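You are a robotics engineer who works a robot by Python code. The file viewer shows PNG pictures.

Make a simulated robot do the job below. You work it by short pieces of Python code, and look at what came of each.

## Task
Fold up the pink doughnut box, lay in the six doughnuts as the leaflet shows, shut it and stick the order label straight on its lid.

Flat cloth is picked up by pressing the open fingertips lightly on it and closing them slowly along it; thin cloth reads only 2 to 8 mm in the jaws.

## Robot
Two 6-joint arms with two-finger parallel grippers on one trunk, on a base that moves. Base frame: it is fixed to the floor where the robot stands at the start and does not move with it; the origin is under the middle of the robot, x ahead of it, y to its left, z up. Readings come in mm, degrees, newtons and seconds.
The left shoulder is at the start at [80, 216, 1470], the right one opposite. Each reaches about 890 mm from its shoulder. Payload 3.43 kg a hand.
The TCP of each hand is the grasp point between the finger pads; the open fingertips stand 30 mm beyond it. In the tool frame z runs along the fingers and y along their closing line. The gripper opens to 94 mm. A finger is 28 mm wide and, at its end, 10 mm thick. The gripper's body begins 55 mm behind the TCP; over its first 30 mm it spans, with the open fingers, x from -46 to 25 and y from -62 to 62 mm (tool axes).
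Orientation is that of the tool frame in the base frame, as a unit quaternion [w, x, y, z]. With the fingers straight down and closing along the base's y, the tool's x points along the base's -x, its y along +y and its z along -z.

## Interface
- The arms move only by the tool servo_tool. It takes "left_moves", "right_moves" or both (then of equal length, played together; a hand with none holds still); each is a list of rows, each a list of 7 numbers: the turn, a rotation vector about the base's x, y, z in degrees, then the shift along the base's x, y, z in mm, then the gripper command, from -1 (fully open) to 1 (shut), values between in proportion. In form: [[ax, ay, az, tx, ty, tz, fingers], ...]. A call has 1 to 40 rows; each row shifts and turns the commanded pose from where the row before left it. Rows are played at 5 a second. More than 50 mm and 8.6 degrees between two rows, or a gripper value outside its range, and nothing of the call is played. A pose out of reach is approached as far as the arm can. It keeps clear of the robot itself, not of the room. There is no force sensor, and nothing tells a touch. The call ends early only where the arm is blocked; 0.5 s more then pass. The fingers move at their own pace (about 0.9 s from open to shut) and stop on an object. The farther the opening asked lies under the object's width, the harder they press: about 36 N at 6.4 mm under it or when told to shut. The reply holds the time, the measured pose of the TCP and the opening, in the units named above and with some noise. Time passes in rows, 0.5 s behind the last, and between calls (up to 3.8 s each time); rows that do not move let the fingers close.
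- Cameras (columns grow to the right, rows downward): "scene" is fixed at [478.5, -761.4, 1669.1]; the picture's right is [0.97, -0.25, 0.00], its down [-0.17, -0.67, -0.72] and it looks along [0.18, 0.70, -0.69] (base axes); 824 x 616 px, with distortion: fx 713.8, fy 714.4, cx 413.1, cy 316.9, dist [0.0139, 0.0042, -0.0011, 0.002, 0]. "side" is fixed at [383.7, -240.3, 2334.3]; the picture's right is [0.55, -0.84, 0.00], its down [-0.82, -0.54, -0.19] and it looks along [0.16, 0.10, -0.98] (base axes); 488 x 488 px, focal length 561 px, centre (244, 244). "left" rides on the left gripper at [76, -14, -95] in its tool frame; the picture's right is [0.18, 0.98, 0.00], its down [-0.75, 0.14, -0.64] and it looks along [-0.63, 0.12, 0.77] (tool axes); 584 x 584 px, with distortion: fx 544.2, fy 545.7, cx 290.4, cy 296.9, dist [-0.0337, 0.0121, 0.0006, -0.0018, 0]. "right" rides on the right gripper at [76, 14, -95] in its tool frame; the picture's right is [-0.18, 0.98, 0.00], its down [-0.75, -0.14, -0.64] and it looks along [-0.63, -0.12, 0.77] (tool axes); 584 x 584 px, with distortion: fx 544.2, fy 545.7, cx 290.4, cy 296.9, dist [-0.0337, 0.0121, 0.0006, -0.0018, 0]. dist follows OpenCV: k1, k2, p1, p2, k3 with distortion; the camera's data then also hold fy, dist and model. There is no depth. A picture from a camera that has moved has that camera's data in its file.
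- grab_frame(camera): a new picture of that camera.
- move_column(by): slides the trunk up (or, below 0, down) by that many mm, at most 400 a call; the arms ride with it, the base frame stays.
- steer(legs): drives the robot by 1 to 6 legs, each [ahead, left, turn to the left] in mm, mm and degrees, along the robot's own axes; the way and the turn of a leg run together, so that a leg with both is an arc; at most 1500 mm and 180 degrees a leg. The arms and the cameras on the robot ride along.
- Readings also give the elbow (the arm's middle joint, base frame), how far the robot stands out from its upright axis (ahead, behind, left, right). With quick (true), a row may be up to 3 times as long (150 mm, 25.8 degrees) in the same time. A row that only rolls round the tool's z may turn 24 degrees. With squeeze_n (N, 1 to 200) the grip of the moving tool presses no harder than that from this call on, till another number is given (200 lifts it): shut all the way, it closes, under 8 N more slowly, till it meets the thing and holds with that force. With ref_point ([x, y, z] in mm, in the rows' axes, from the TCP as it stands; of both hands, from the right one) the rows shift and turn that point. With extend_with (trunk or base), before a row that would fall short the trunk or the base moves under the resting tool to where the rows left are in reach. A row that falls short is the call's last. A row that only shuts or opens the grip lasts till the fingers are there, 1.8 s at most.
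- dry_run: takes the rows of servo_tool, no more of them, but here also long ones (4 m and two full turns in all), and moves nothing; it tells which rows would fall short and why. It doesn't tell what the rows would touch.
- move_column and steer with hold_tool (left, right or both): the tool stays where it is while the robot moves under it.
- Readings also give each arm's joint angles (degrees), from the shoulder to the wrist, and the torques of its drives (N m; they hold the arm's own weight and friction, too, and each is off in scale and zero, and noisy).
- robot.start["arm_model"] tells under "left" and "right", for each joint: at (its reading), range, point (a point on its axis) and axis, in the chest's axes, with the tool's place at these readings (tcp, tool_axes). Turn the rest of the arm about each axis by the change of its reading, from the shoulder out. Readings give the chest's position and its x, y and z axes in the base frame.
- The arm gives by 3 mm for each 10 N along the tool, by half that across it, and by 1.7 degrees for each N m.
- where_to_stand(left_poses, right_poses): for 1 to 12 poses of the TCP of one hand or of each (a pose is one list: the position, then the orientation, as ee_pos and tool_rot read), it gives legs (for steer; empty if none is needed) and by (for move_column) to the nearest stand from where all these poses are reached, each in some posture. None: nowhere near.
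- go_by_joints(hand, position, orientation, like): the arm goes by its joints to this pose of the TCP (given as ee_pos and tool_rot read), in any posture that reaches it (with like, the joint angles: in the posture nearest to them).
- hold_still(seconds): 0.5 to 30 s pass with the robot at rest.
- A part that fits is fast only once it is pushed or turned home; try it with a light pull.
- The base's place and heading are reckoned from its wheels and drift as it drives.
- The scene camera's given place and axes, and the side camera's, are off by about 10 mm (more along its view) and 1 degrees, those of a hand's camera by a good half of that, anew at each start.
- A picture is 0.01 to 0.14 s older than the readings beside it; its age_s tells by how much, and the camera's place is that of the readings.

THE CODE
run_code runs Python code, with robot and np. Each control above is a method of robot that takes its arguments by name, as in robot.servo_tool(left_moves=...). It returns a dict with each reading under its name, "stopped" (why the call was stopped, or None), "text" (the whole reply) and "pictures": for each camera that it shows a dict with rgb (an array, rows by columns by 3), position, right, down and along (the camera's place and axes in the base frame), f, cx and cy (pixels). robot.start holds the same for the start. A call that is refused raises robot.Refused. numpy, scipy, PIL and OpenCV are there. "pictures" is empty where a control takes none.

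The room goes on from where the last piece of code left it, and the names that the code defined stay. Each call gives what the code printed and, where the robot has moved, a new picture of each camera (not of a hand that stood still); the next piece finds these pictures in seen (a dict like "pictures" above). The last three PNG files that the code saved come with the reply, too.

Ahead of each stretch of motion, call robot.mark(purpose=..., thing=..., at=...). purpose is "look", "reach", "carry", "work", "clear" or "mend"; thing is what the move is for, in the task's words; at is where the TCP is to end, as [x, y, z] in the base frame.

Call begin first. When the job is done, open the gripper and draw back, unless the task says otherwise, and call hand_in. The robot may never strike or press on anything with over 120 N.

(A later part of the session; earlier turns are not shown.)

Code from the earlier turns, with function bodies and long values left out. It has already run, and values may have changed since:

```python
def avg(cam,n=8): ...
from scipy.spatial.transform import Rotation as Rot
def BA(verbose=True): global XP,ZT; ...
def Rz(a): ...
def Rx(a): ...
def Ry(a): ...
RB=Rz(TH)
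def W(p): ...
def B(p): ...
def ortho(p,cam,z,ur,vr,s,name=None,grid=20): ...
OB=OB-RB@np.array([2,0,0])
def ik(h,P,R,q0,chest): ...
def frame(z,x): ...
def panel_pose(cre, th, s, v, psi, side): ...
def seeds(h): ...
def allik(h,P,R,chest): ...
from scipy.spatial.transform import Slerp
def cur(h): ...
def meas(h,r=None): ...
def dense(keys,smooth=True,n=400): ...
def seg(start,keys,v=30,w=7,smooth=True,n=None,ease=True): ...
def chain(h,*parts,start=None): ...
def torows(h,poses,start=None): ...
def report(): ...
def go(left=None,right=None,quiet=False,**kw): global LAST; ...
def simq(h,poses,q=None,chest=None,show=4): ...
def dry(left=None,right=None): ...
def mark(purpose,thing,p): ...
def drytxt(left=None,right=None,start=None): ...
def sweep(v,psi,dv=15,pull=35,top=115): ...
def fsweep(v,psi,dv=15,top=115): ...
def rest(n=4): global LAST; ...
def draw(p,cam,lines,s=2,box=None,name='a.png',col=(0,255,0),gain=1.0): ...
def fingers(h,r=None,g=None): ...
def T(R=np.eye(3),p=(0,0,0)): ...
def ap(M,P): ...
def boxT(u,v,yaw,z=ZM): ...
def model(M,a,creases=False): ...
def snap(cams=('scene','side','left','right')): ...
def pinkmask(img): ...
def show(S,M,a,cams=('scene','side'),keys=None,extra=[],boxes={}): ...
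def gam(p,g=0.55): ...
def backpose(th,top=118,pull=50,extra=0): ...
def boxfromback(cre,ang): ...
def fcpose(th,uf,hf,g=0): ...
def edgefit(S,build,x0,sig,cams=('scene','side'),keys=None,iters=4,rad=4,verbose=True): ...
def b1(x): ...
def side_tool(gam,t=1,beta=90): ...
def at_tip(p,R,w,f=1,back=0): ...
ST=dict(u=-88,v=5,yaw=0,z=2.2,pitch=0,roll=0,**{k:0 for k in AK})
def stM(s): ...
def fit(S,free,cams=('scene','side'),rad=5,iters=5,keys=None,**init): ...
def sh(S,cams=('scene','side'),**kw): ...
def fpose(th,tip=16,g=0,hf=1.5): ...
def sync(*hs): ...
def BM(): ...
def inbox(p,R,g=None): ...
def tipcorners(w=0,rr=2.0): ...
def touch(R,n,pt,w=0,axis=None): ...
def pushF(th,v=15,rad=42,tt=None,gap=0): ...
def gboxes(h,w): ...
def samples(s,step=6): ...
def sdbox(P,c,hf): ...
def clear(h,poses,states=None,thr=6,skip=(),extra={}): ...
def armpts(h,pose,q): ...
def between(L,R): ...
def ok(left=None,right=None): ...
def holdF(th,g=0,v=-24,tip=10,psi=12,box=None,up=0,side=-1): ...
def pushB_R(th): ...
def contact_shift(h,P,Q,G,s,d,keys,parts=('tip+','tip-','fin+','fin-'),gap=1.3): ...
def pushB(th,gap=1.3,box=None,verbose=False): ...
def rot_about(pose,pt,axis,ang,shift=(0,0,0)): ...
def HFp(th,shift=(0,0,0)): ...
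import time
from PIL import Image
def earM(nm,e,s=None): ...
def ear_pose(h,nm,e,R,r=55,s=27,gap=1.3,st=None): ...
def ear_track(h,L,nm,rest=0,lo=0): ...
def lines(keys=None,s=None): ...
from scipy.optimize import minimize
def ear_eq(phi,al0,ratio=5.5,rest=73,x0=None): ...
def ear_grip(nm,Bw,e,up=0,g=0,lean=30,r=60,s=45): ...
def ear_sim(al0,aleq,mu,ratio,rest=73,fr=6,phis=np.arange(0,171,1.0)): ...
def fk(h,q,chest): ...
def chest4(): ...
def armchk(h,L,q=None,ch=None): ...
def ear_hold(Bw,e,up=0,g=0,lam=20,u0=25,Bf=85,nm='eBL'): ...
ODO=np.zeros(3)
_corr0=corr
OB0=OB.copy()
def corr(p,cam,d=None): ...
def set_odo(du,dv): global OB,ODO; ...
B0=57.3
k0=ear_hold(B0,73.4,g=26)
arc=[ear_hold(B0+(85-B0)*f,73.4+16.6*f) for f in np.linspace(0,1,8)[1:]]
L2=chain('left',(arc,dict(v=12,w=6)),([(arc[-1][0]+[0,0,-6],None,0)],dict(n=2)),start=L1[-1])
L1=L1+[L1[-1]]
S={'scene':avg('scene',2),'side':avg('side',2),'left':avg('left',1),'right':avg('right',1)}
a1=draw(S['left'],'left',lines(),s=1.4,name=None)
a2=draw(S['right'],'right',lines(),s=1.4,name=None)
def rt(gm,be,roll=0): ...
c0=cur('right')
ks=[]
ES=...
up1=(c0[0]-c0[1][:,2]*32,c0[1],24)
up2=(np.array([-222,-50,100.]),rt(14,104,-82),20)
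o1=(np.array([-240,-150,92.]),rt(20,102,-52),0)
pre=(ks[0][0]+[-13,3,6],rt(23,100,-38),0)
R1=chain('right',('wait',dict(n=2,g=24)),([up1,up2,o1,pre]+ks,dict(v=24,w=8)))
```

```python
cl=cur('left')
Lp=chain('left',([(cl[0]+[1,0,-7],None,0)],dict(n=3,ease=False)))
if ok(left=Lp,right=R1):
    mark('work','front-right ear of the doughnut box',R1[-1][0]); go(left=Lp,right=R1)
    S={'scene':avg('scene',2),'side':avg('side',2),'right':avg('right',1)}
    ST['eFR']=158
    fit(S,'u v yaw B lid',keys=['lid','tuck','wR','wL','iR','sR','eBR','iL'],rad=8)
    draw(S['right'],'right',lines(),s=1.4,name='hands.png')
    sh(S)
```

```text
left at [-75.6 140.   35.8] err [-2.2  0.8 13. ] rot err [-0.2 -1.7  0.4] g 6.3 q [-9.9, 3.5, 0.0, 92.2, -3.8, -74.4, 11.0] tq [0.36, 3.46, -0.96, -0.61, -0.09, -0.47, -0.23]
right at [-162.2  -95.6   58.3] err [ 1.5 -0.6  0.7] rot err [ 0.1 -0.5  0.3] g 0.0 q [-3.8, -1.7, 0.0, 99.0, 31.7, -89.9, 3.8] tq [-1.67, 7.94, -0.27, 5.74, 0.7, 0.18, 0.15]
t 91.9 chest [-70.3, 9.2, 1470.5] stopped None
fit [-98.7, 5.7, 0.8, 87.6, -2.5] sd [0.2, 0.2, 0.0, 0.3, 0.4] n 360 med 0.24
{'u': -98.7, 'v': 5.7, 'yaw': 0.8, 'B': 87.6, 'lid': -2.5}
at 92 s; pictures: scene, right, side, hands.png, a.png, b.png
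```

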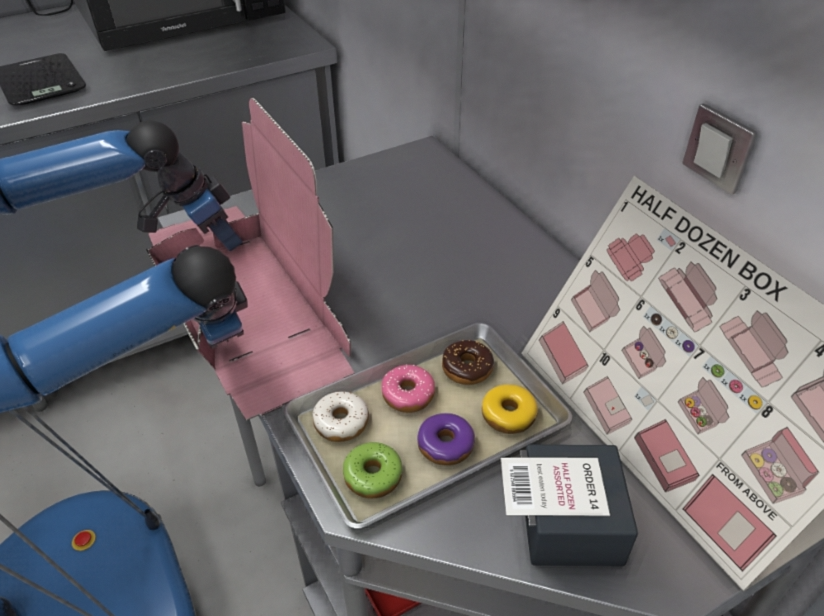

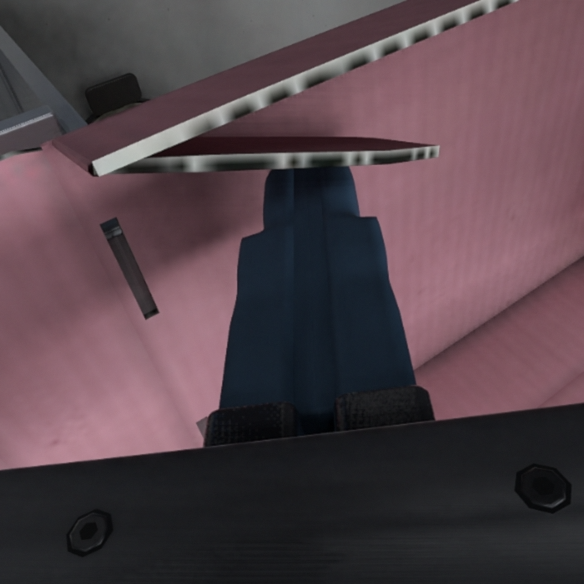

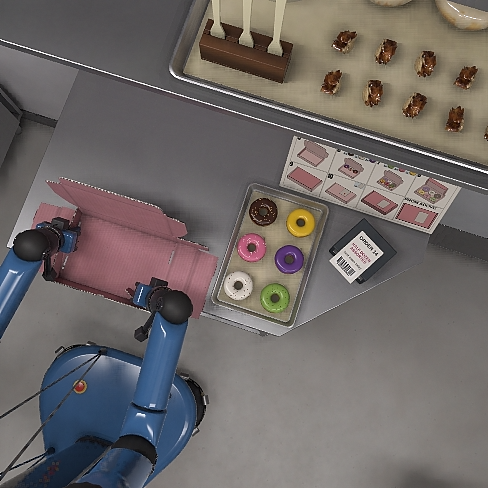

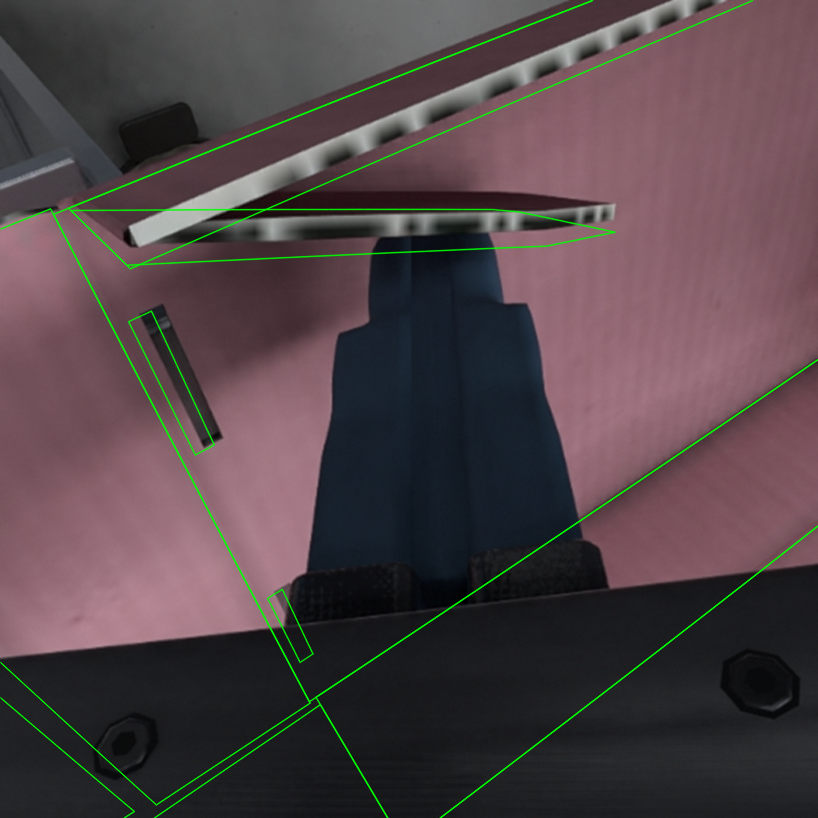

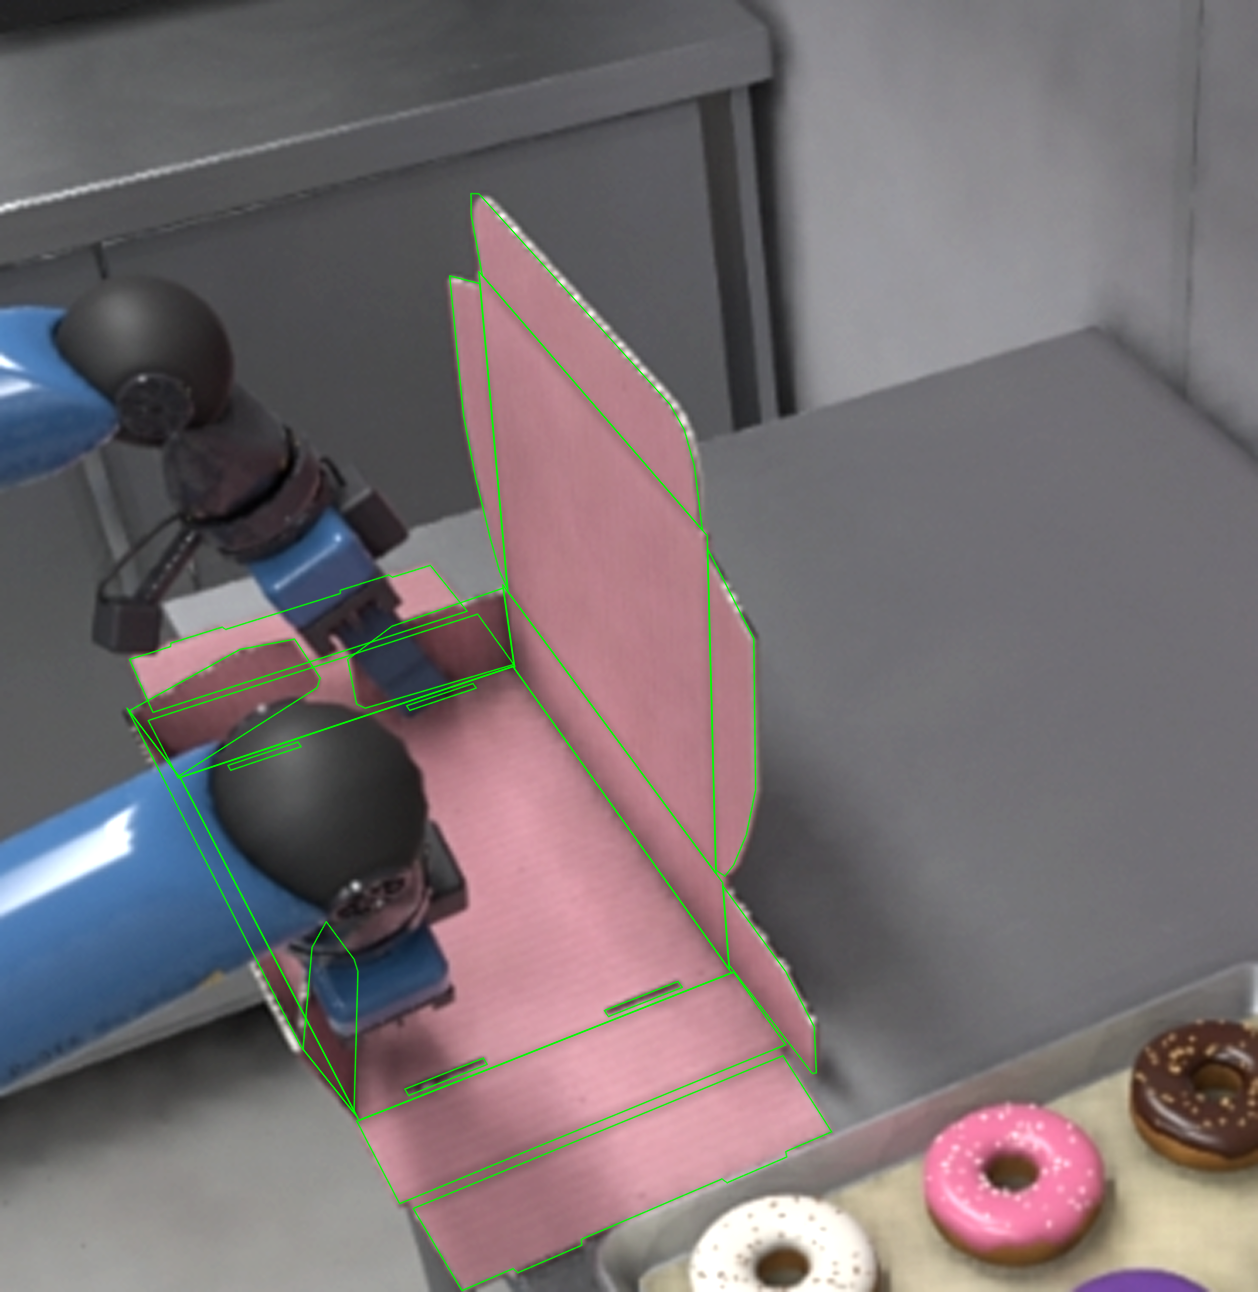

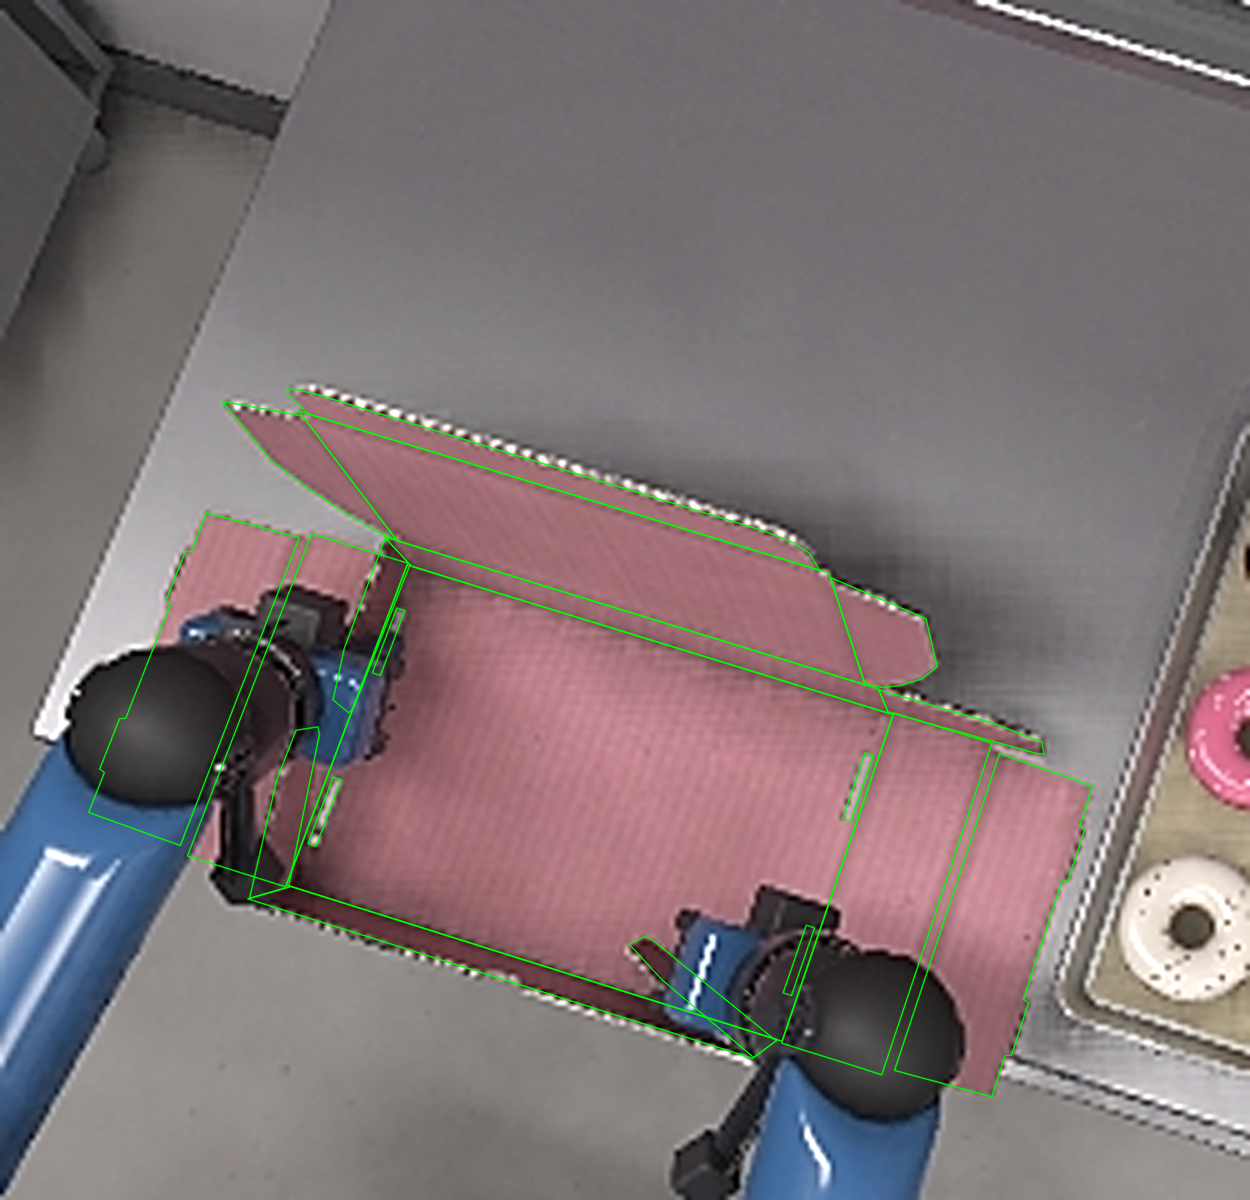

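```python
def links(th):
    a=np.cumsum(th); d=np.c_[np.cos(a),np.sin(a)]; P=np.array([0,1.4])+np.r_[[[0,0]],np.cumsum(d*np.array([[54],[5.5],[51.5]]),0)]
    return P
SS=np.r_[np.linspace(0,1,109)[:-1],1+np.linspace(0,1,12)[:-1],2+np.linspace(0,1,104)]
def lpts(th,ss=SS):
    P=links(th); i=np.minimum(ss.astype(int),2); f=(ss-i)[:,None]; return P[i]*(1-f)+P[i+1]*f
def hand2d(c,gm):   # c: middle of the fingertip line; rows: tool z (toward tip), y (toward outer finger B)
    s,k=np.sin(np.radians(gm)),np.cos(np.radians(gm)); return np.array([[-s,-k],[k,-s]])
def sd2(X,c,hf,r):
    q=np.abs(X-c)-(np.array(hf)-r); return np.linalg.norm(np.maximum(q,0),axis=1)+np.minimum(q.max(1),0)-r
def fsd(X,H,k):
    c,gm,g=H; Y=(X-c)@hand2d(c,gm).T
    return np.minimum(sd2(Y,[-15,k*(g/2+5)],[15,5],2.0),sd2(Y,[-53,k*(g/2+7)],[32,9.5],1.5))-1.3
def flap_sim(path,mu=.5,ks=1.,ty=70,fr=5,sub=6,show=None):
    k=170*np.array([1,ks,ks]); ty=np.radians(ty); th=np.zeros(3); rs=np.zeros(3); N={-1:0,1:0}; out=[]; kp=20.
    Hs=[(path[i][0]*(1-f)+path[i+1][0]*f,path[i][1]*(1-f)+path[i+1][1]*f,path[i][2]*(1-f)+path[i+1][2]*f) for i in range(len(path)-1) for f in (np.arange(sub)+1)/sub]
    Hp=path[0]
    for n,H in enumerate(Hs):
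        t0=th.copy(); X0=lpts(t0); cs={}
        for f in(-1,1):
            j=np.argmin(fsd(X0,Hp,f)); e=np.eye(2)*.05; gr=np.array([fsd(X0[j:j+1]+e[i],Hp,f)[0]-fsd(X0[j:j+1]-e[i],Hp,f)[0] for i in range(2)]); gr/=np.linalg.norm(gr)+1e-9
            y=(X0[j]-Hp[0])@hand2d(Hp[0],Hp[1]).T+[0,f*(H[2]-Hp[2])/2]; cs[f]=(SS[j:j+1],H[0]+y@hand2d(H[0],H[1]),np.array([-gr[1],gr[0]]))
        for it in range(2):
            def en(x):
                d=np.abs(x-rs); E=np.where(d<ty,.5*k*d*d,k*ty*(d-ty/2)).sum()+(k*np.radians(fr)*np.sqrt((x-t0)**2+1e-6)).sum()
                X=lpts(x)
                for f in(-1,1):
                    E+=.5*kp*min(fsd(X,H,f).min(),0)**2+mu*N[f]*np.sqrt(((lpts(x,cs[f][0])[0]-cs[f][1])@cs[f][2])**2+1e-3)
                return E+3e4*(max(x[0]-np.radians(90.5),0)**2+(np.minimum(x,0)**2).sum())
            th=minimize(en,th,method='Nelder-Mead',options=dict(xatol=3e-4,fatol=1e-3,initial_simplex=np.r_[[th],th+np.eye(3)*.02])).x
            for f in N: N[f]=.4*N[f]+.6*kp*max(-fsd(lpts(th),H,f).min(),0)
        rs=np.clip(rs,th-ty,th+ty); Hp=H
        if (n+1)%sub==0:
            j=np.argmin(fsd(lpts(th),H,-1)); out.append((*np.degrees(th),np.interp(SS[j],[0,1,2,3],[-54,0,5.5,57]),N[-1],N[1]))
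    return np.array(out)
def byA(p,gm,g): return (np.array(p,float)+(g/2+10)*hand2d(0,gm)[1],gm,g)      # outer corner of the inner finger
def byB(p,gm,g): return (np.array(p,float)-(g/2)*hand2d(0,gm)[1],gm,g)         # inner edge of the outer finger
PATH=[byA((99,-16),45,0),byA((98,3),45,0),byA((91,24),46,0),byA((77,43),48,0),byA((57,57),51,0),byA((35,65),54,6),byA((12,69),55,16),byA((-8,72),55,24),
      byB((2,43),50,32),byB((1.5,43),41,39),byB((1.5,43),31,44),byB((1.5,42),21,45),byB((1.5,39),13,44),byB((1.5,34),8,40),byB((1.5,28),6,35),byB((1.5,22),5,28)]
t0=time.time()
for mu,ks in((.15,1),(.5,1),(1.,1),(.15,.4),(.5,.4),(.5,2.)):
    o=flap_sim(PATH,mu,ks); print('mu',mu,'ks',ks,round(time.time()-t0)); print(o.T.round(0).astype(int))
```

```text
mu 0.15 ks 1 8
[[ 7 15 16 34 53 74 90 91 91 90 89 89 89 90 90]
 [ 1  5 18 18 18 18 18 36 39 43 50 56 63 69 80]
 [ 1  4 16 16 16 16 15 27 32 37 44 50 57 64 68]
 [57 57 57 29 20 14 16 23 32 39 44 45 45 43 43]
 [ 0  1  4  2  3  4  3  6  4  4  4  4  5  5  6]
 [ 0  0  0  0  0  0  0  0  0  0  0  1  3  4  5]]
mu 0.5 ks 1 16
[[ 7 15 16 33 52 73 90 91 91 91 91 91 89 90 90]
 [ 1  5 18 20 20 22 20 37 39 43 50 57 64 69 78]
 [ 1  4 16 18 18 18 14 26 31 36 42 48 55 64 69]
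 [57 57 57 29 21 15 16 23 32 39 42 44 44 43 43]
 [ 0  0  4  2  3  5  3  5  4  4  4  4  5  5  6]
 [ 0  0  0  0  0  0  0  0  0  0  0  0  0  4  5]]
mu 1.0 ks 1 24
[[  7  14  16  25  36  44  15  28  27  26  24  23  20  18  15]
 [  1   6  18  29  40  82  80  85  84  83  82  83  86  93 100]
 [  1   5  16  26  35  32  61  62  61  61  60  61  65  65  65]
 [ 57  57  57  34  32  29  57  57  57  57  57  57  57  57  57]
 [  0   0   6   3   4   0   0   0   0   0   0   0   0   0   0]
 [  0   0   0   0   0  85   5   5   4   4   4   5   4   5   5]]
mu 0.15 ks 0.4 30
[[  3   8  16  24  25  14   9   9   8   8   7   4   4   3   3]
 [  6  12  20  32  48  66  77  81  81  80  19  15  15  15  14]
 [  5  11  16  27  42  58  65  67  66  65   8   4   4   3   3]
 [ 57  57  38  35  42  57  57  57  57  57 -54 -54 -54 -54 -54]
 [  0   0   1   1   2   0   0   0   0   0   0   0   0   0   0]
 [  0   0   0   0   0   3   2   2   1   1   0   0   0   0   0]]
mu 0.5 ks 0.4 37
[[ 3  8 14 21 33 30 17 15 14 13 12 10  6  1  0]
 [ 5 12 21 34 44 80 82 84 83 82 82 82 84 87 87]
 [ 4 10 18 29 36 45 60 63 63 62 62 65 68 71 78]
 [57 57 39 37 35 42 57 57 57 57 57 57 57 57 57]
 [ 0  0  1  1  2  0  0  0  0  0  0  0  0  0  0]
 [ 0  0  0  0  0  5  2  2  1  1  1  2  2  2  2]]
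mu 0.5 ks 2.0 44
[[ 8 18 17 37 56 76 91 91 91 91 91 91 91 91 90]
 [ 0  2 16 13 13 13 18 36 39 43 49 56 63 71 83]
 [ 0  1 15 12 11 11 10 25 30 36 42 48 55 61 63]
 [57 57 57 28 19 14 16 23 32 39 42 43 43 43 42]
 [ 0  4 15  2  3  4  8 10  8  7  8  9 10 11 11]
 [ 0  0  0  0  0  0  0  0  0  0  0  0  0  0  3]]
at 92 s; pictures: none, as the robot has not moved
```

```python
P0=[byA((43*np.cos(a)+1.5*np.sin(a),1.4+43*np.sin(a)-1.5*np.cos(a)),85 if a<.7 else 60,0) for a in np.radians([-3,20,40,60,75])]
P2=[byA((1.3,44),56,0),byA((0.8,53),56,5),byA((-1.5,61),56,11),byA((-6,67),56,17),byA((-12,72),55,23),byB((4,43),52,29),byB((3,43),47,35),byB((2.5,43),41,42),
    byB((2,43),34,42),byB((2,43),27,42),byB((2,42),20,42),byB((2,40),14,42),byB((2,36),9,42),byB((2,31),7,37),byB((2,26),6,32),byB((2,21),5,26)]
def lagged(P): return [(P[i][0],P[i][1],P[max(i-1,0)][2]) for i in range(len(P))]
t0=time.time()
for mu,ks,lag in((.15,1,0),(1.,1,0),(.15,.4,0),(1,.4,0),(.5,1,1),(.15,.2,0)):
    o=flap_sim(P0+(lagged(P2) if lag else P2),mu,ks,sub=5); print('mu',mu,'ks',ks,'lag',lag,round(time.time()-t0)); print(o[4:].T.round(0).astype(int))
```

```text
mu 0.15 ks 1 lag 0 7
[[  0   0   0   0   0   0   0   0   0   0   0   0   0   0   0   0]
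 [  0   0   0   0   0   0   0   0   0   0   0   0   0   0   0   0]
 [  0   0   0   0   0   0   0   0   0   0   0   0   0   0   0   0]
 [-46 -47 -50 -54 -54 -54 -54 -54 -54 -54 -54 -54 -54 -54 -54 -54]
 [  0   0   0   0   0   0   0   0   0   0   0   0   0   0   0   0]
 [  0   0   0   0   0   0   0   0   0   0   0   0   0   0   0   0]]
mu 1.0 ks 1 lag 0 14
[[  3   2   2   2   2   2   2   2   2   1   1   1   1   1   1   1]
 [  1   1   1   1   1   1   1   1   1   1   1   1   1   1   1   1]
 [  2   2   2   2   1   1   1   1   1   1   1   1   1   1   1   1]
 [-45 -45 -47 -52 -54 -54 -54 -54 -54 -54 -54 -54 -54 -54 -54 -54]
 [  0   0   0   0   0   0   0   0   0   0   0   0   0   0   0   0]
 [  0   0   0   0   0   0   0   0   0   0   0   0   0   0   0   0]]
mu 0.15 ks 0.4 lag 0 22
[[  0   0   0   0   0   0   0   0   0   0   0   0   0   0   0   0]
 [  4   3   3   3   3   3   2   2   2   2   2   2   2   2   2   1]
 [  4   3   3   3   3   3   2   2   2   2   2   2   2   2   2   1]
 [-46 -47 -49 -54 -54 -54 -54 -54 -54 -54 -54 -54 -54 -54 -54 -54]
 [  0   0   0   0   0   0   0   0   0   0   0   0   0   0   0   0]
 [  0   0   0   0   0   0   0   0   0   0   0   0   0   0   0   0]]
mu 1 ks 0.4 lag 0 29
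[[  3   2   2   2   2   2   2   2   2   1   1   1   1   1   1   1]
 [  1   1   1   1   1   1   1   1   1   1   1   1   1   0   0   0]
 [  2   2   2   2   2   1   1   1   1   1   1   1   1   1   1   1]
 [-45 -45 -47 -52 -54 -54 -54 -54 -54 -54 -54 -54 -54 -54 -54 -54]
 [  0   0   0   0   0   0   0   0   0   0   0   0   0   0   0   0]
 [  0   0   0   0   0   0   0   0   0   0   0   0   0   0   0   0]]
mu 0.5 ks 1 lag 1 34
[[  4   4   3   3   3   3   3   2   2   2   2   2   2   2   1   1]
 [  2   2   2   2   2   2   2   2   2   1   1   1   1   1   1   1]
 [  0   0   0   0   0   0   0   0   0   0   0   0   0   0   0   0]
 [-44 -43 -44 -49 -54 -54 -54 -54 -54 -54 -54 -54 -54 -54 -54 -54]
 [  0   0   0   0   0   0   0   0   0   0   0   0   0   0   0   0]
 [  0   0   0   0   0   0   0   0   0   0   0   0   0   0   0   0]]
mu 0.15 ks 0.2 lag 0 41
[[  0   0   0   0   0   0   0   0   0   0   0   0   0   0   0   0]
 [  0   0   0   0   0   0   0   0   0   0   0   0   0   0   0   0]
 [  4   3   3   3   3   3   2   2   2   2   2   2   2   2   1   1]
 [-46 -47 -50 -54 -54 -54 -54 -54 -54 -54 -54 -54 -54 -54 -54 -54]
 [  0   0   0   0   0   0   0   0   0   0   0   0   0   0   0   0]
 [  0   0   0   0   0   0   0   0   0   0   0   0   0   0   0   0]]
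at 92 s; pictures: none, as the robot has not moved
```

```python
P0=[byA((43*np.cos(a)+1.5*np.sin(a),1.4+43*np.sin(a)-1.5*np.cos(a)),g_,0) for a,g_ in zip(np.radians([-8,20,40,60,75]),[115,95,78,62,58])]
t0=time.time()
for mu,ks,lag in((.15,1,0),(1.,1,0),(.15,.4,0),(1,.4,0),(.5,1,1),(.15,.2,0)):
    o=flap_sim(P0+(lagged(P2) if lag else P2),mu,ks,sub=6); print('mu',mu,'ks',ks,'lag',lag,round(time.time()-t0)); print(o[3:].T.round(0).astype(int))
```

```text
mu 0.15 ks 1 lag 0 6
[[ 73  89  89  91  91  91  91  91  91  91  90  88  88  88  89  89  89]
 [  0   0   0   9  23  30  36  37  37  42  46  51  56  60  65  72  84]
 [  0   0   0   0   8  13  24  27  30  35  39  45  50  55  62  67  68]
 [-11 -12  -3   5  11  11  18  26  34  36  37  41  43  46  44  43  42]
 [  5   5   4   9   8   9   7   5   4   4   4   4   4   4   5   6   6]
 [  0   0   0   0   0   0   0   0   0   0   0   1   2   2   4   5   5]]
mu 1.0 ks 1 lag 0 12
[[ 73  89  89  91  91  91  91  91  91  91  91  91  91  91  89  89  90]
 [  0   0   0   8  23  30  37  38  38  43  47  53  58  63  68  76  87]
 [  0   0   0   0   8  12  22  25  29  33  37  42  46  51  59  63  64]
 [-11 -12  -3   5  10  11  18  25  34  36  37  39  41  43  43  42  42]
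 [  5   5   4   9   7   9   7   5   3   4   4   4   5   5   5   5   5]
 [  0   0   0   0   0   0   0   0   0   0   0   0   0   0   0   3   2]]
mu 0.15 ks 0.4 lag 0 19
[[ 73  89  89  91  91  90  85  86  87  88  88  88  88  88  89  89  89]
 [  0   0   0  14  25  32  43  41  41  43  47  51  56  61  65  73  84]
 [  0   0   0   0   8  14  31  31  32  37  41  46  50  55  62  66  67]
 [-11 -12  -3   5  10  11  22  29  37  38  40  41  43  46  43  43  42]
 [  5   5   4   5   4   4   2   1   1   2   2   2   2   2   2   2   2]
 [  0   0   0   0   0   0   3   3   3   3   3   3   4   4   4   5   5]]
mu 1 ks 0.4 lag 0 28
[[ 73  89  89  91  91  91  91  90  87  88  88  88  88  88  89  89  89]
 [  0   0   0  13  25  32  38  39  42  45  49  54  58  63  63  69  81]
 [  0   0   0   0   8  13  22  26  31  36  39  43  47  52  65  70  71]
 [-11 -12  -3   5  10  11  18  26  37  38  40  41  43  45  44  43  42]
 [  5   5   4   5   3   4   3   2   1   1   1   2   2   2   2   2   2]
 [  0   0   0   0   0   0   0   0   1   2   1   2   2   2   5   5   4]]
mu 0.5 ks 1 lag 1 36
[[ 73  89  88  90  91  91  91  91  91  91  91  91  91  91  86  86  86]
 [  0   0   0   0  21  32  40  41  41  42  46  51  56  61  67  69  79]
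 [  0   0   0   0   3   8  22  25  29  34  38  43  48  53  59  67  68]
 [-11 -12  -5   2   8   8  15  22  30  36  37  39  41  43  48  47  47]
 [  5   5   4   4  10  13   9   5   4   4   4   4   4   5   4   5   5]
 [  0   0   0   0   0   0   0   0   2   0   0   0   0   0   0   5   2]]
mu 0.15 ks 0.2 lag 0 46
[[ 73  89  89  90  90  81  85  86  87  88  88  88  88  88  89  89  89]
 [  0   0   0  19  33  45  42  40  40  43  47  52  56  61  65  73  84]
 [  0   0   0   0   1  33  33  32  33  37  41  46  50  55  62  67  67]
 [-11 -12  -3   5   6  18  23  29  37  38  40  41  43  46  43  43  42]
 [  5   5   4   3   4   1   1   1   1   1   1   1   1   1   1   1   1]
 [  0   0   0   0   0   3   4   4   4   4   4   4   4   5   4   5   5]]
at 92 s; pictures: none, as the robot has not moved
```

```python
sync('right'); ST.update(F=75,eFR=84,eBR=-1.5)
k135=ear_pose('right','eFR',135,rt(32,95),s=26)[0]; k112=ear_pose('right','eFR',112,rt(33,95),s=30)[0]
ks=[];ES=[(-1.5,40,91,34,57),(20,39,93,31,56),(45,37,97,28,55),(70,35,101,27,55),(90,33,105,26,55),(110,32,108,26,55),(135,30,112,26,55),(152,29,115,26,56),(165,28,117,26,57)]
for e,gm,be,s_,r_ in ES:
    k,loc=ear_pose('right','eBR',e,rt(gm,be),s=s_,r=r_); ks.append(k); print(e,k[0],loc)
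m1=(np.array([-100,-180,78.]),rt(36,94),0); m2=(np.array([-35,-208,90.]),rt(40,92),0); m3=(np.array([18,-211,88.]),rt(40,91),0)
pre=(ks[0][0]+[12,0,10],ks[0][1],0)
Ra=chain('right',([k135,k112,m1,m2,m3,pre],dict(v=30,w=7,ease=False)))
Rb=chain('right',(ks,dict(v=20,w=6)),start=Ra[-1])
for x in Ra+Rb: print(x[0])
print(armchk('right',Ra+Rb)[:,:3].min(0),armchk('right',Ra+Rb)[:,5].min()); clear('right',Ra[3:]); 
es=np.interp(np.arange(len(Rb)),[0,len(Rb)-1],[0,165]); clear('right',Rb,[{'eBR':e} for e in es],skip=[(n,'eBR') for n in('tip+','tip-','fin+','fin-')]); between([cur('left')],Ra+Rb)
```

```text
-1.5 [  11.8 -198.6   55.3] [ 47. -60.   0.]
20 [  -8.9 -200.8   53.4] [ 32.5 -50.7  -0. ]
45 [ -34.1 -193.6   51.9] [ 28.5 -57.    0. ]
70 [ -56.4 -175.    52.1] [ 26.4 -65.1  -0. ]
90 [ -67.1 -152.4   51.6] [ 30.4 -48.2   0. ]
110 [ -70.5 -136.    51.6] [ 32.8 -46.7  -0. ]
135 [ -66.2 -112.4   51.2] [ 32.3 -54.7   0. ]
152 [-57.4 -97.1  50.5] [ 33.3 -60.9  -0. ]
165 [-47.3 -87.3  49.9] [ 33.5 -63.2   0. ]
[-144.1 -117.3   63.2]
[-136.4 -144.6   69.7]
[-117.6 -166.4   74.4]
[ -94.5 -183.6   79.3]
[ -69.7 -197.7   85.5]
[ -42.4 -206.9   89.8]
[ -13.3 -209.6   89.8]
[  15.9 -211.    88.4]
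[  23.8 -198.6   65.3]
[  16.9 -198.6   58.2]
[   1.6 -199.7   54.1]
[ -16.3 -200.    52.9]
[ -33.3 -194.    51.9]
[ -48.2 -184.    52. ]
[ -59.6 -170.1   52. ]
[ -66.8 -153.6   51.6]
[ -70.5 -136.    51.6]
[ -67.8 -118.2   51.4]
[ -60.8 -101.7   50.8]
[-52.1 -91.3  50.2]
[-47.3 -87.3  49.9]
[ 15.6 250.7   0. ] 36.713882146541984
right near: {}
right near: {}
between hands (153, 20)
at 92 s; pictures: none, as the robot has not moved
```

```python
R1=Ra+Rb
if ok(right=R1):
    mark('work','back-right ear of the doughnut box',R1[-1][0]); go(right=R1)
    S={'scene':avg('scene',2),'side':avg('side',2),'right':avg('right',1)}
    ST['eBR']=165
    fit(S,'u v yaw B lid',keys=['lid','tuck','wR','wL','iR','sR','iL'],rad=8)
    Ls=[]
    for e in(155,175):
        a=dict(ST);a['eBR']=e; Ls+=lines(['eBR'],a)
    draw(S['right'],'right',lines()+Ls,s=1.6,name='hands.png')
    sh(S)
```

```text
left at [-75.3 140.1  35.8] err [-1.9  0.9 13. ] rot err [-0.1 -1.6  0.2] g 6.3 q [-9.9, 3.5, 0.0, 92.2, -3.8, -74.5, 10.9] tq [0.33, 4.08, -1.0, -1.3, 0.07, -0.51, -0.17]
right at [-48.5 -86.   50.3] err [-1.2  1.2  0.4] rot err [0.1 0.1 0. ] g 0.0 q [-6.2, 6.7, 0.0, 85.7, 28.2, -66.1, -7.0] tq [-1.34, 11.76, -0.31, 6.64, 0.58, 0.69, 0.19]
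t 96.4 chest [-70.2, 9.4, 1470.5] stopped None
fit [-98.9, 6.1, 0.5, 87.9, -2.9] sd [0.2, 0.2, 0.0, 0.4, 0.4] n 365 med 0.25
{'u': -98.9, 'v': 6.1, 'yaw': 0.5, 'B': 87.9, 'lid': -2.9}
at 96 s; pictures: scene, right, side, hands.png, a.png, b.png
```

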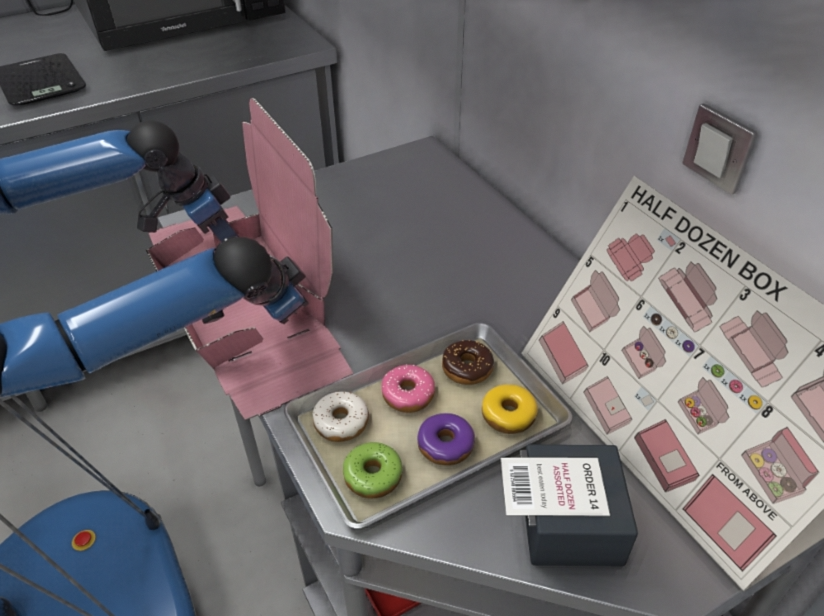

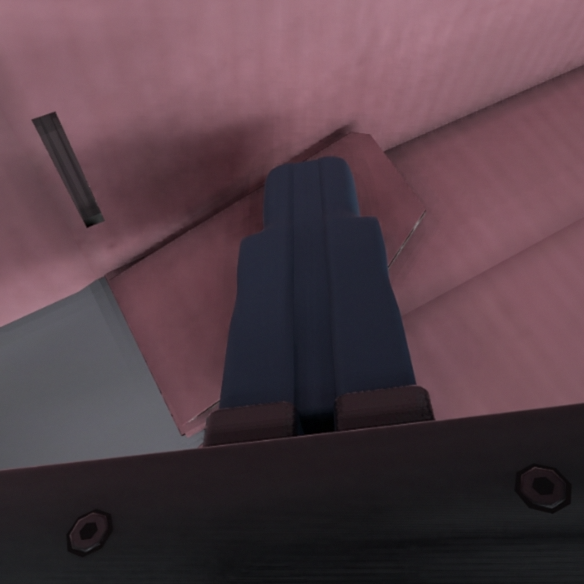

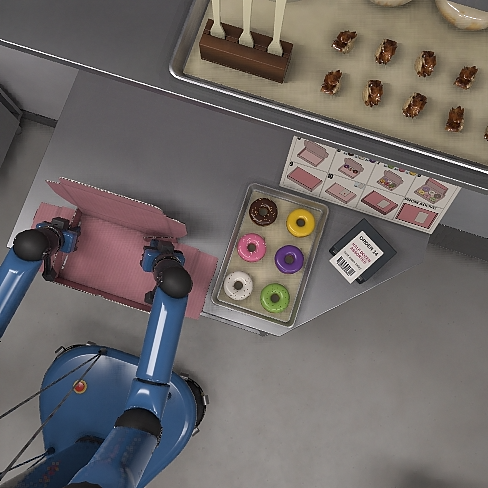

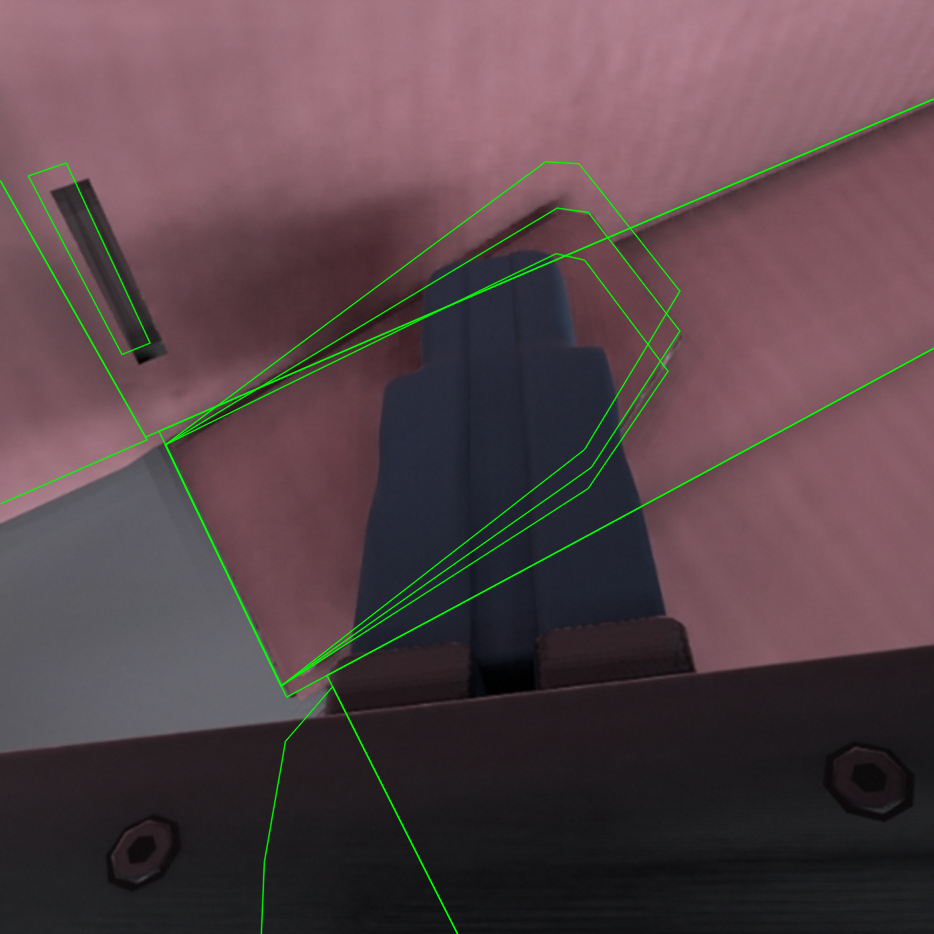

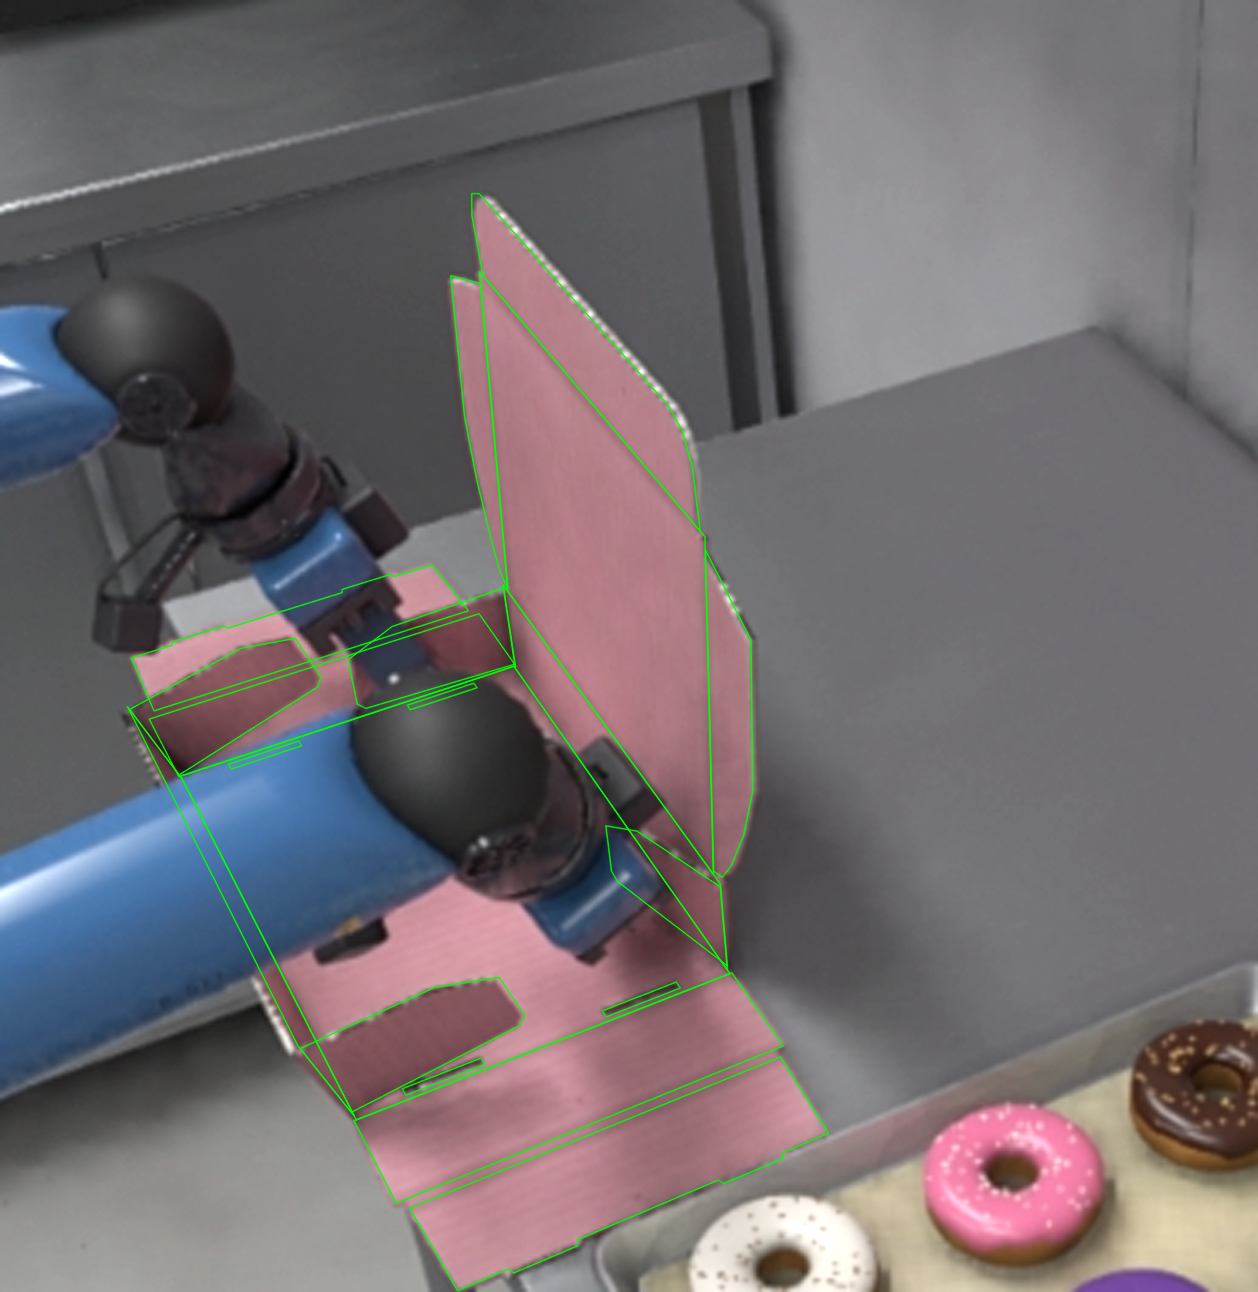

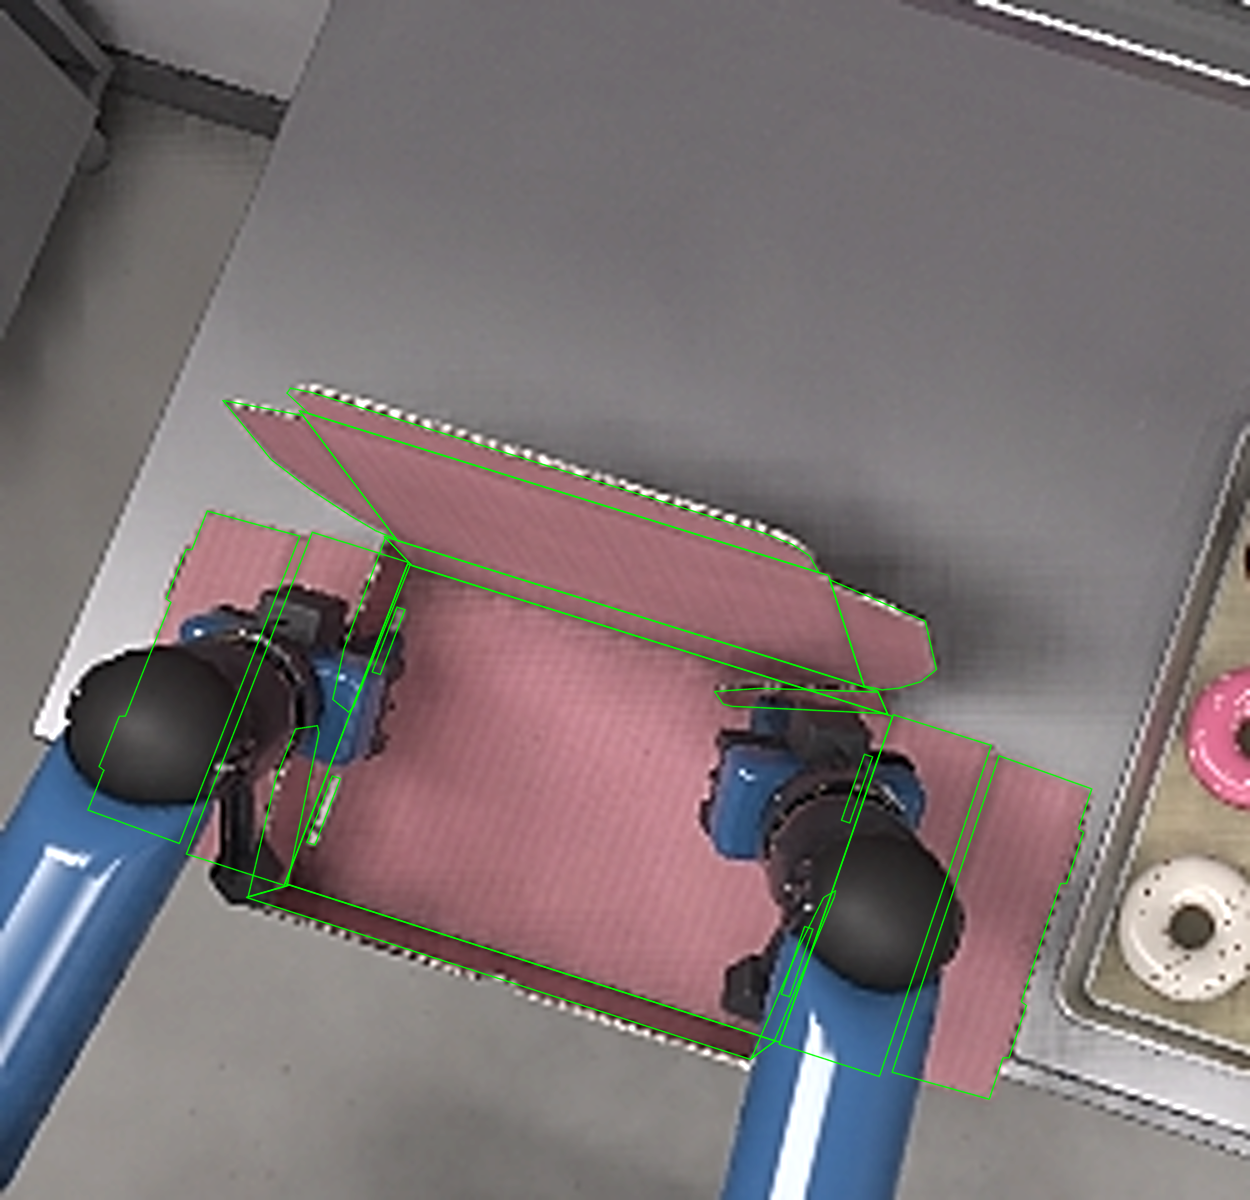

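```python
def flap_pose(h,t,th,chi,gm,u,r,gap=1.3,be=90):
    sn='L' if t==1 else 'R'; a=dict(ST); a['s'+sn]=th; a['p'+sn]=a['i'+sn]=0
    Ms=stM(a)@T(p=(0,t*135,0))@T(Rx(t*th)); R=BM()[:3,:3]@Rz(t*chi)@side_tool(gm,t,be)
    pt=ap(Ms,[u,t*r,0])
    P,X=contact_shift(h,pt-R@np.array([0,0,30.]),R,0,a,Ms[:3,2],['s'+sn,'i'+sn],parts=('tip+','tip-','fin+','fin-','body'),gap=gap)
    return (P,R,0),(X-Ms[:3,3])@Ms[:3,:3]
def w2pose(H,t,u):
    c,gm,g=H; R=side_tool(gm,t); return inbox(np.array([u,t*(135+c[0]),c[1]])-R[:,2]*30,R,g)
ST.update(F=72,eBR=90,z=1.6)
FS=[(0,48,60,-82,34),(15,48,60,-82,35),(30,48,60,-82,37),(45,44,59,-78,39),(58,34,58,-66,42),(70,22,57,-45,45),(80,11,56,-22,47),(89,0,56,0,49)]
kf=[]
for f in FS:
    k,loc=flap_pose('right',-1,*f); kf.append(k); print(f,k[0],loc,'tip',k[0]+k[1][:,2]*30)
print(w2pose(P2[0],-1,0)[0])
TRAY=np.concatenate([np.linspace([-130,-253,25],[205,-253,25],100),np.linspace([-130,-253,25],[-130,-478,25],70)])
for k,f in zip(kf,FS): clear('right',[k],[{'sR':f[0]}],thr=8,skip=[(n,m) for n in('tip+','tip-','fin+','fin-') for m in('sR','iR')],extra={'tray':TRAY})
print(armchk('right',kf).round(0))
```

```text
(0, 48, 60, -82, 34) [-198.8 -181.1  -16.3] [-90. -54.   0.] tip [-179.6 -163.6  -31.3]
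(15, 48, 60, -82, 35) [-198.7 -187.5    0.9] [-90. -54.  -0.] tip [-179.5 -170.   -14.1]
(30, 48, 60, -82, 37) [-198.7 -189.4   17.4] [-90. -54.   0.] tip [-179.5 -171.8    2.4]
(45, 44, 59, -78, 39) [-193.3 -187.6   32.8] [-84.4 -36.3  -0. ] tip [-175.5 -168.9   17.4]
(58, 34, 58, -66, 42) [-177.6 -186.    44.9] [-75.9 -44.7   0. ] tip [-163.6 -164.8   29. ]
(70, 22, 57, -45, 45) [-151.9 -181.    55.5] [-56.1 -48.9  -0. ] tip [-142.6 -157.6   39.2]
(80, 11, 56, -22, 47) [-124.3 -172.2   62.8] [-34.9 -53.2  -0. ] tip [-119.7 -147.7   46. ]
(89, 0, 56, 0, 49) [ -97.6 -159.7   67.3] [ 12. -54.  -0.] tip [ -97.8 -134.9   50.5]
[ -97.6 -160.7   52.5]
right near: {}
right near: {}
right near: {}
right near: {}
right near: {}
right near: {}
right near: {('tip+', 'eFR'): (5.9, 0)}
right near: {('tip+', 'eFR'): (2.0, 0), ('tip-', 'eFR'): (1.6, 0)}
[[ 48. 190.   0.  21. -18.  87.  67. -57.  -7.]
 [ 48. 185.   0.  22. -18.  91.  65. -60.  -4.]
 [ 47. 183.   0.  23. -19.  95.  64. -62.  -1.]
 [ 48. 187.   0.  23. -18.  97.  61. -67.   1.]
 [ 38. 206.   0.  22. -12.  95.  59. -77.  -0.]
 [ 28. 241.   0.  20.  -3.  89.  57. -87.  -3.]
 [ 22. 280.   0.  17.   6.  81.  56. -93.  -6.]
 [ 17. 320.   0.  13.  15.  69.  54. -98. -13.]]
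at 96 s; pictures: none, as the robot has not moved
```

```python
FS=[(0,43,59,-82,32),(15,43,59,-82,33),(30,43,59,-82,35),(45,40,58,-78,37),(58,31,58,-66,37),(70,20,57,-45,36),(80,10,56,-22,35),(89,0,56,0,35)]
kf=[]
for f in FS:
    k,loc=flap_pose('right',-1,*f); kf.append(k); print(f,k[0],loc,'tip',k[0]+k[1][:,2]*30)
sync('right')
k135=ear_pose('right','eBR',135,rt(31,111),s=27)[0]; k105=ear_pose('right','eBR',105,rt(35,105),s=30)[0]
Rp=kf[0][1]; Rm1=Slerp([0,1],Rot.from_matrix([k105[1],Rp]))
m1=(np.array([-100,-178,58.]),Rm1(.25).as_matrix(),0); m2=(np.array([-185,-200,52.]),Rm1(.7).as_matrix(),0); m3=(np.array([-238,-198,25.]),Rm1(.95).as_matrix(),0)
pre=(kf[0][0]+[-34,-10,-2],Rp,0)
R1=chain('right',([k135,k105,m1,m2,m3,pre],dict(v=28,w=7)))
for x in R1: print(x[0])
print(armchk('right',R1+kf)[:,:2].round(0).T); clear('right',R1[4:],extra={'tray':TRAY}); clear('right',R1[:4],[{'eBR':170}]*4,skip=[(n,'eBR') for n in('tip+','tip-','fin+','fin-')])
print(ok(right=R1+chain('right',(kf,dict(v=20,w=7)),start=R1[-1])))
```

```text
(0, 43, 59, -82, 32) [-197.  -180.5  -17.8] [-90. -54.   0.] tip [-179.6 -161.6  -33.3]
(15, 43, 59, -82, 33) [-196.9 -187.3   -0.2] [-85.8 -65.2   0. ] tip [-179.5 -168.3  -15.7]
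(30, 43, 59, -82, 35) [-196.9 -189.4   16.2] [-90. -54.   0.] tip [-179.5 -170.4    0.8]
(45, 40, 58, -78, 37) [-191.7 -186.9   32.1] [-86.  -59.5   0. ] tip [-175.6 -167.3   16.2]
(58, 31, 58, -66, 37) [-176.5 -183.9   40.8] [-75.9 -39.7  -0. ] tip [-163.6 -161.9   24.9]
(70, 20, 57, -45, 36) [-151.1 -178.    47.2] [-56.2 -40.1   0. ] tip [-142.7 -154.2   30.8]
(80, 10, 56, -22, 35) [-123.8 -170.    51. ] [-35.1 -41.3  -0. ] tip [-119.7 -145.5   34.3]
(89, 0, 56, 0, 35) [ -97.6 -161.4   53.2] [ 10.7 -43.   -0. ] tip [ -97.8 -136.5   36.5]
[-58.6 -96.9  50.5]
[ -67.8 -118.7   51.7]
[ -71.  -144.5   54.6]
[ -85.7 -166.7   57.1]
[-106.3 -181.2   57.9]
[-130.9 -190.7   57. ]
[-157.  -197.2   55.1]
[-183.7 -200.    52.2]
[-209.9 -199.7   46. ]
[-233.7 -198.7   33.6]
[-237.2 -195.6    8.7]
[-233.7 -192.1  -11. ]
[-231.  -190.5  -19.8]
[[ 46.  39.  32.  32.  32.  33.  34.  36.  37.  39.  43.  46.  47.  51.  50.  48.  44.  36.  28.  22.  18.]
 [261. 269. 283. 274. 259. 241. 221. 201. 183. 168. 167. 173. 177. 195. 191. 188. 192. 212. 246. 283. 324.]]
right near: {}
right near: {}
right hand would fall short: row 10, 11 (row 10: the arm would meet the robot's body; short by 16.0 mm and 3.0 degrees; another posture of the arm reaches the last pose; with extend_with the robot looks for a place from which the rows are in reach)
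False
at 96 s; pictures: scene, side
```

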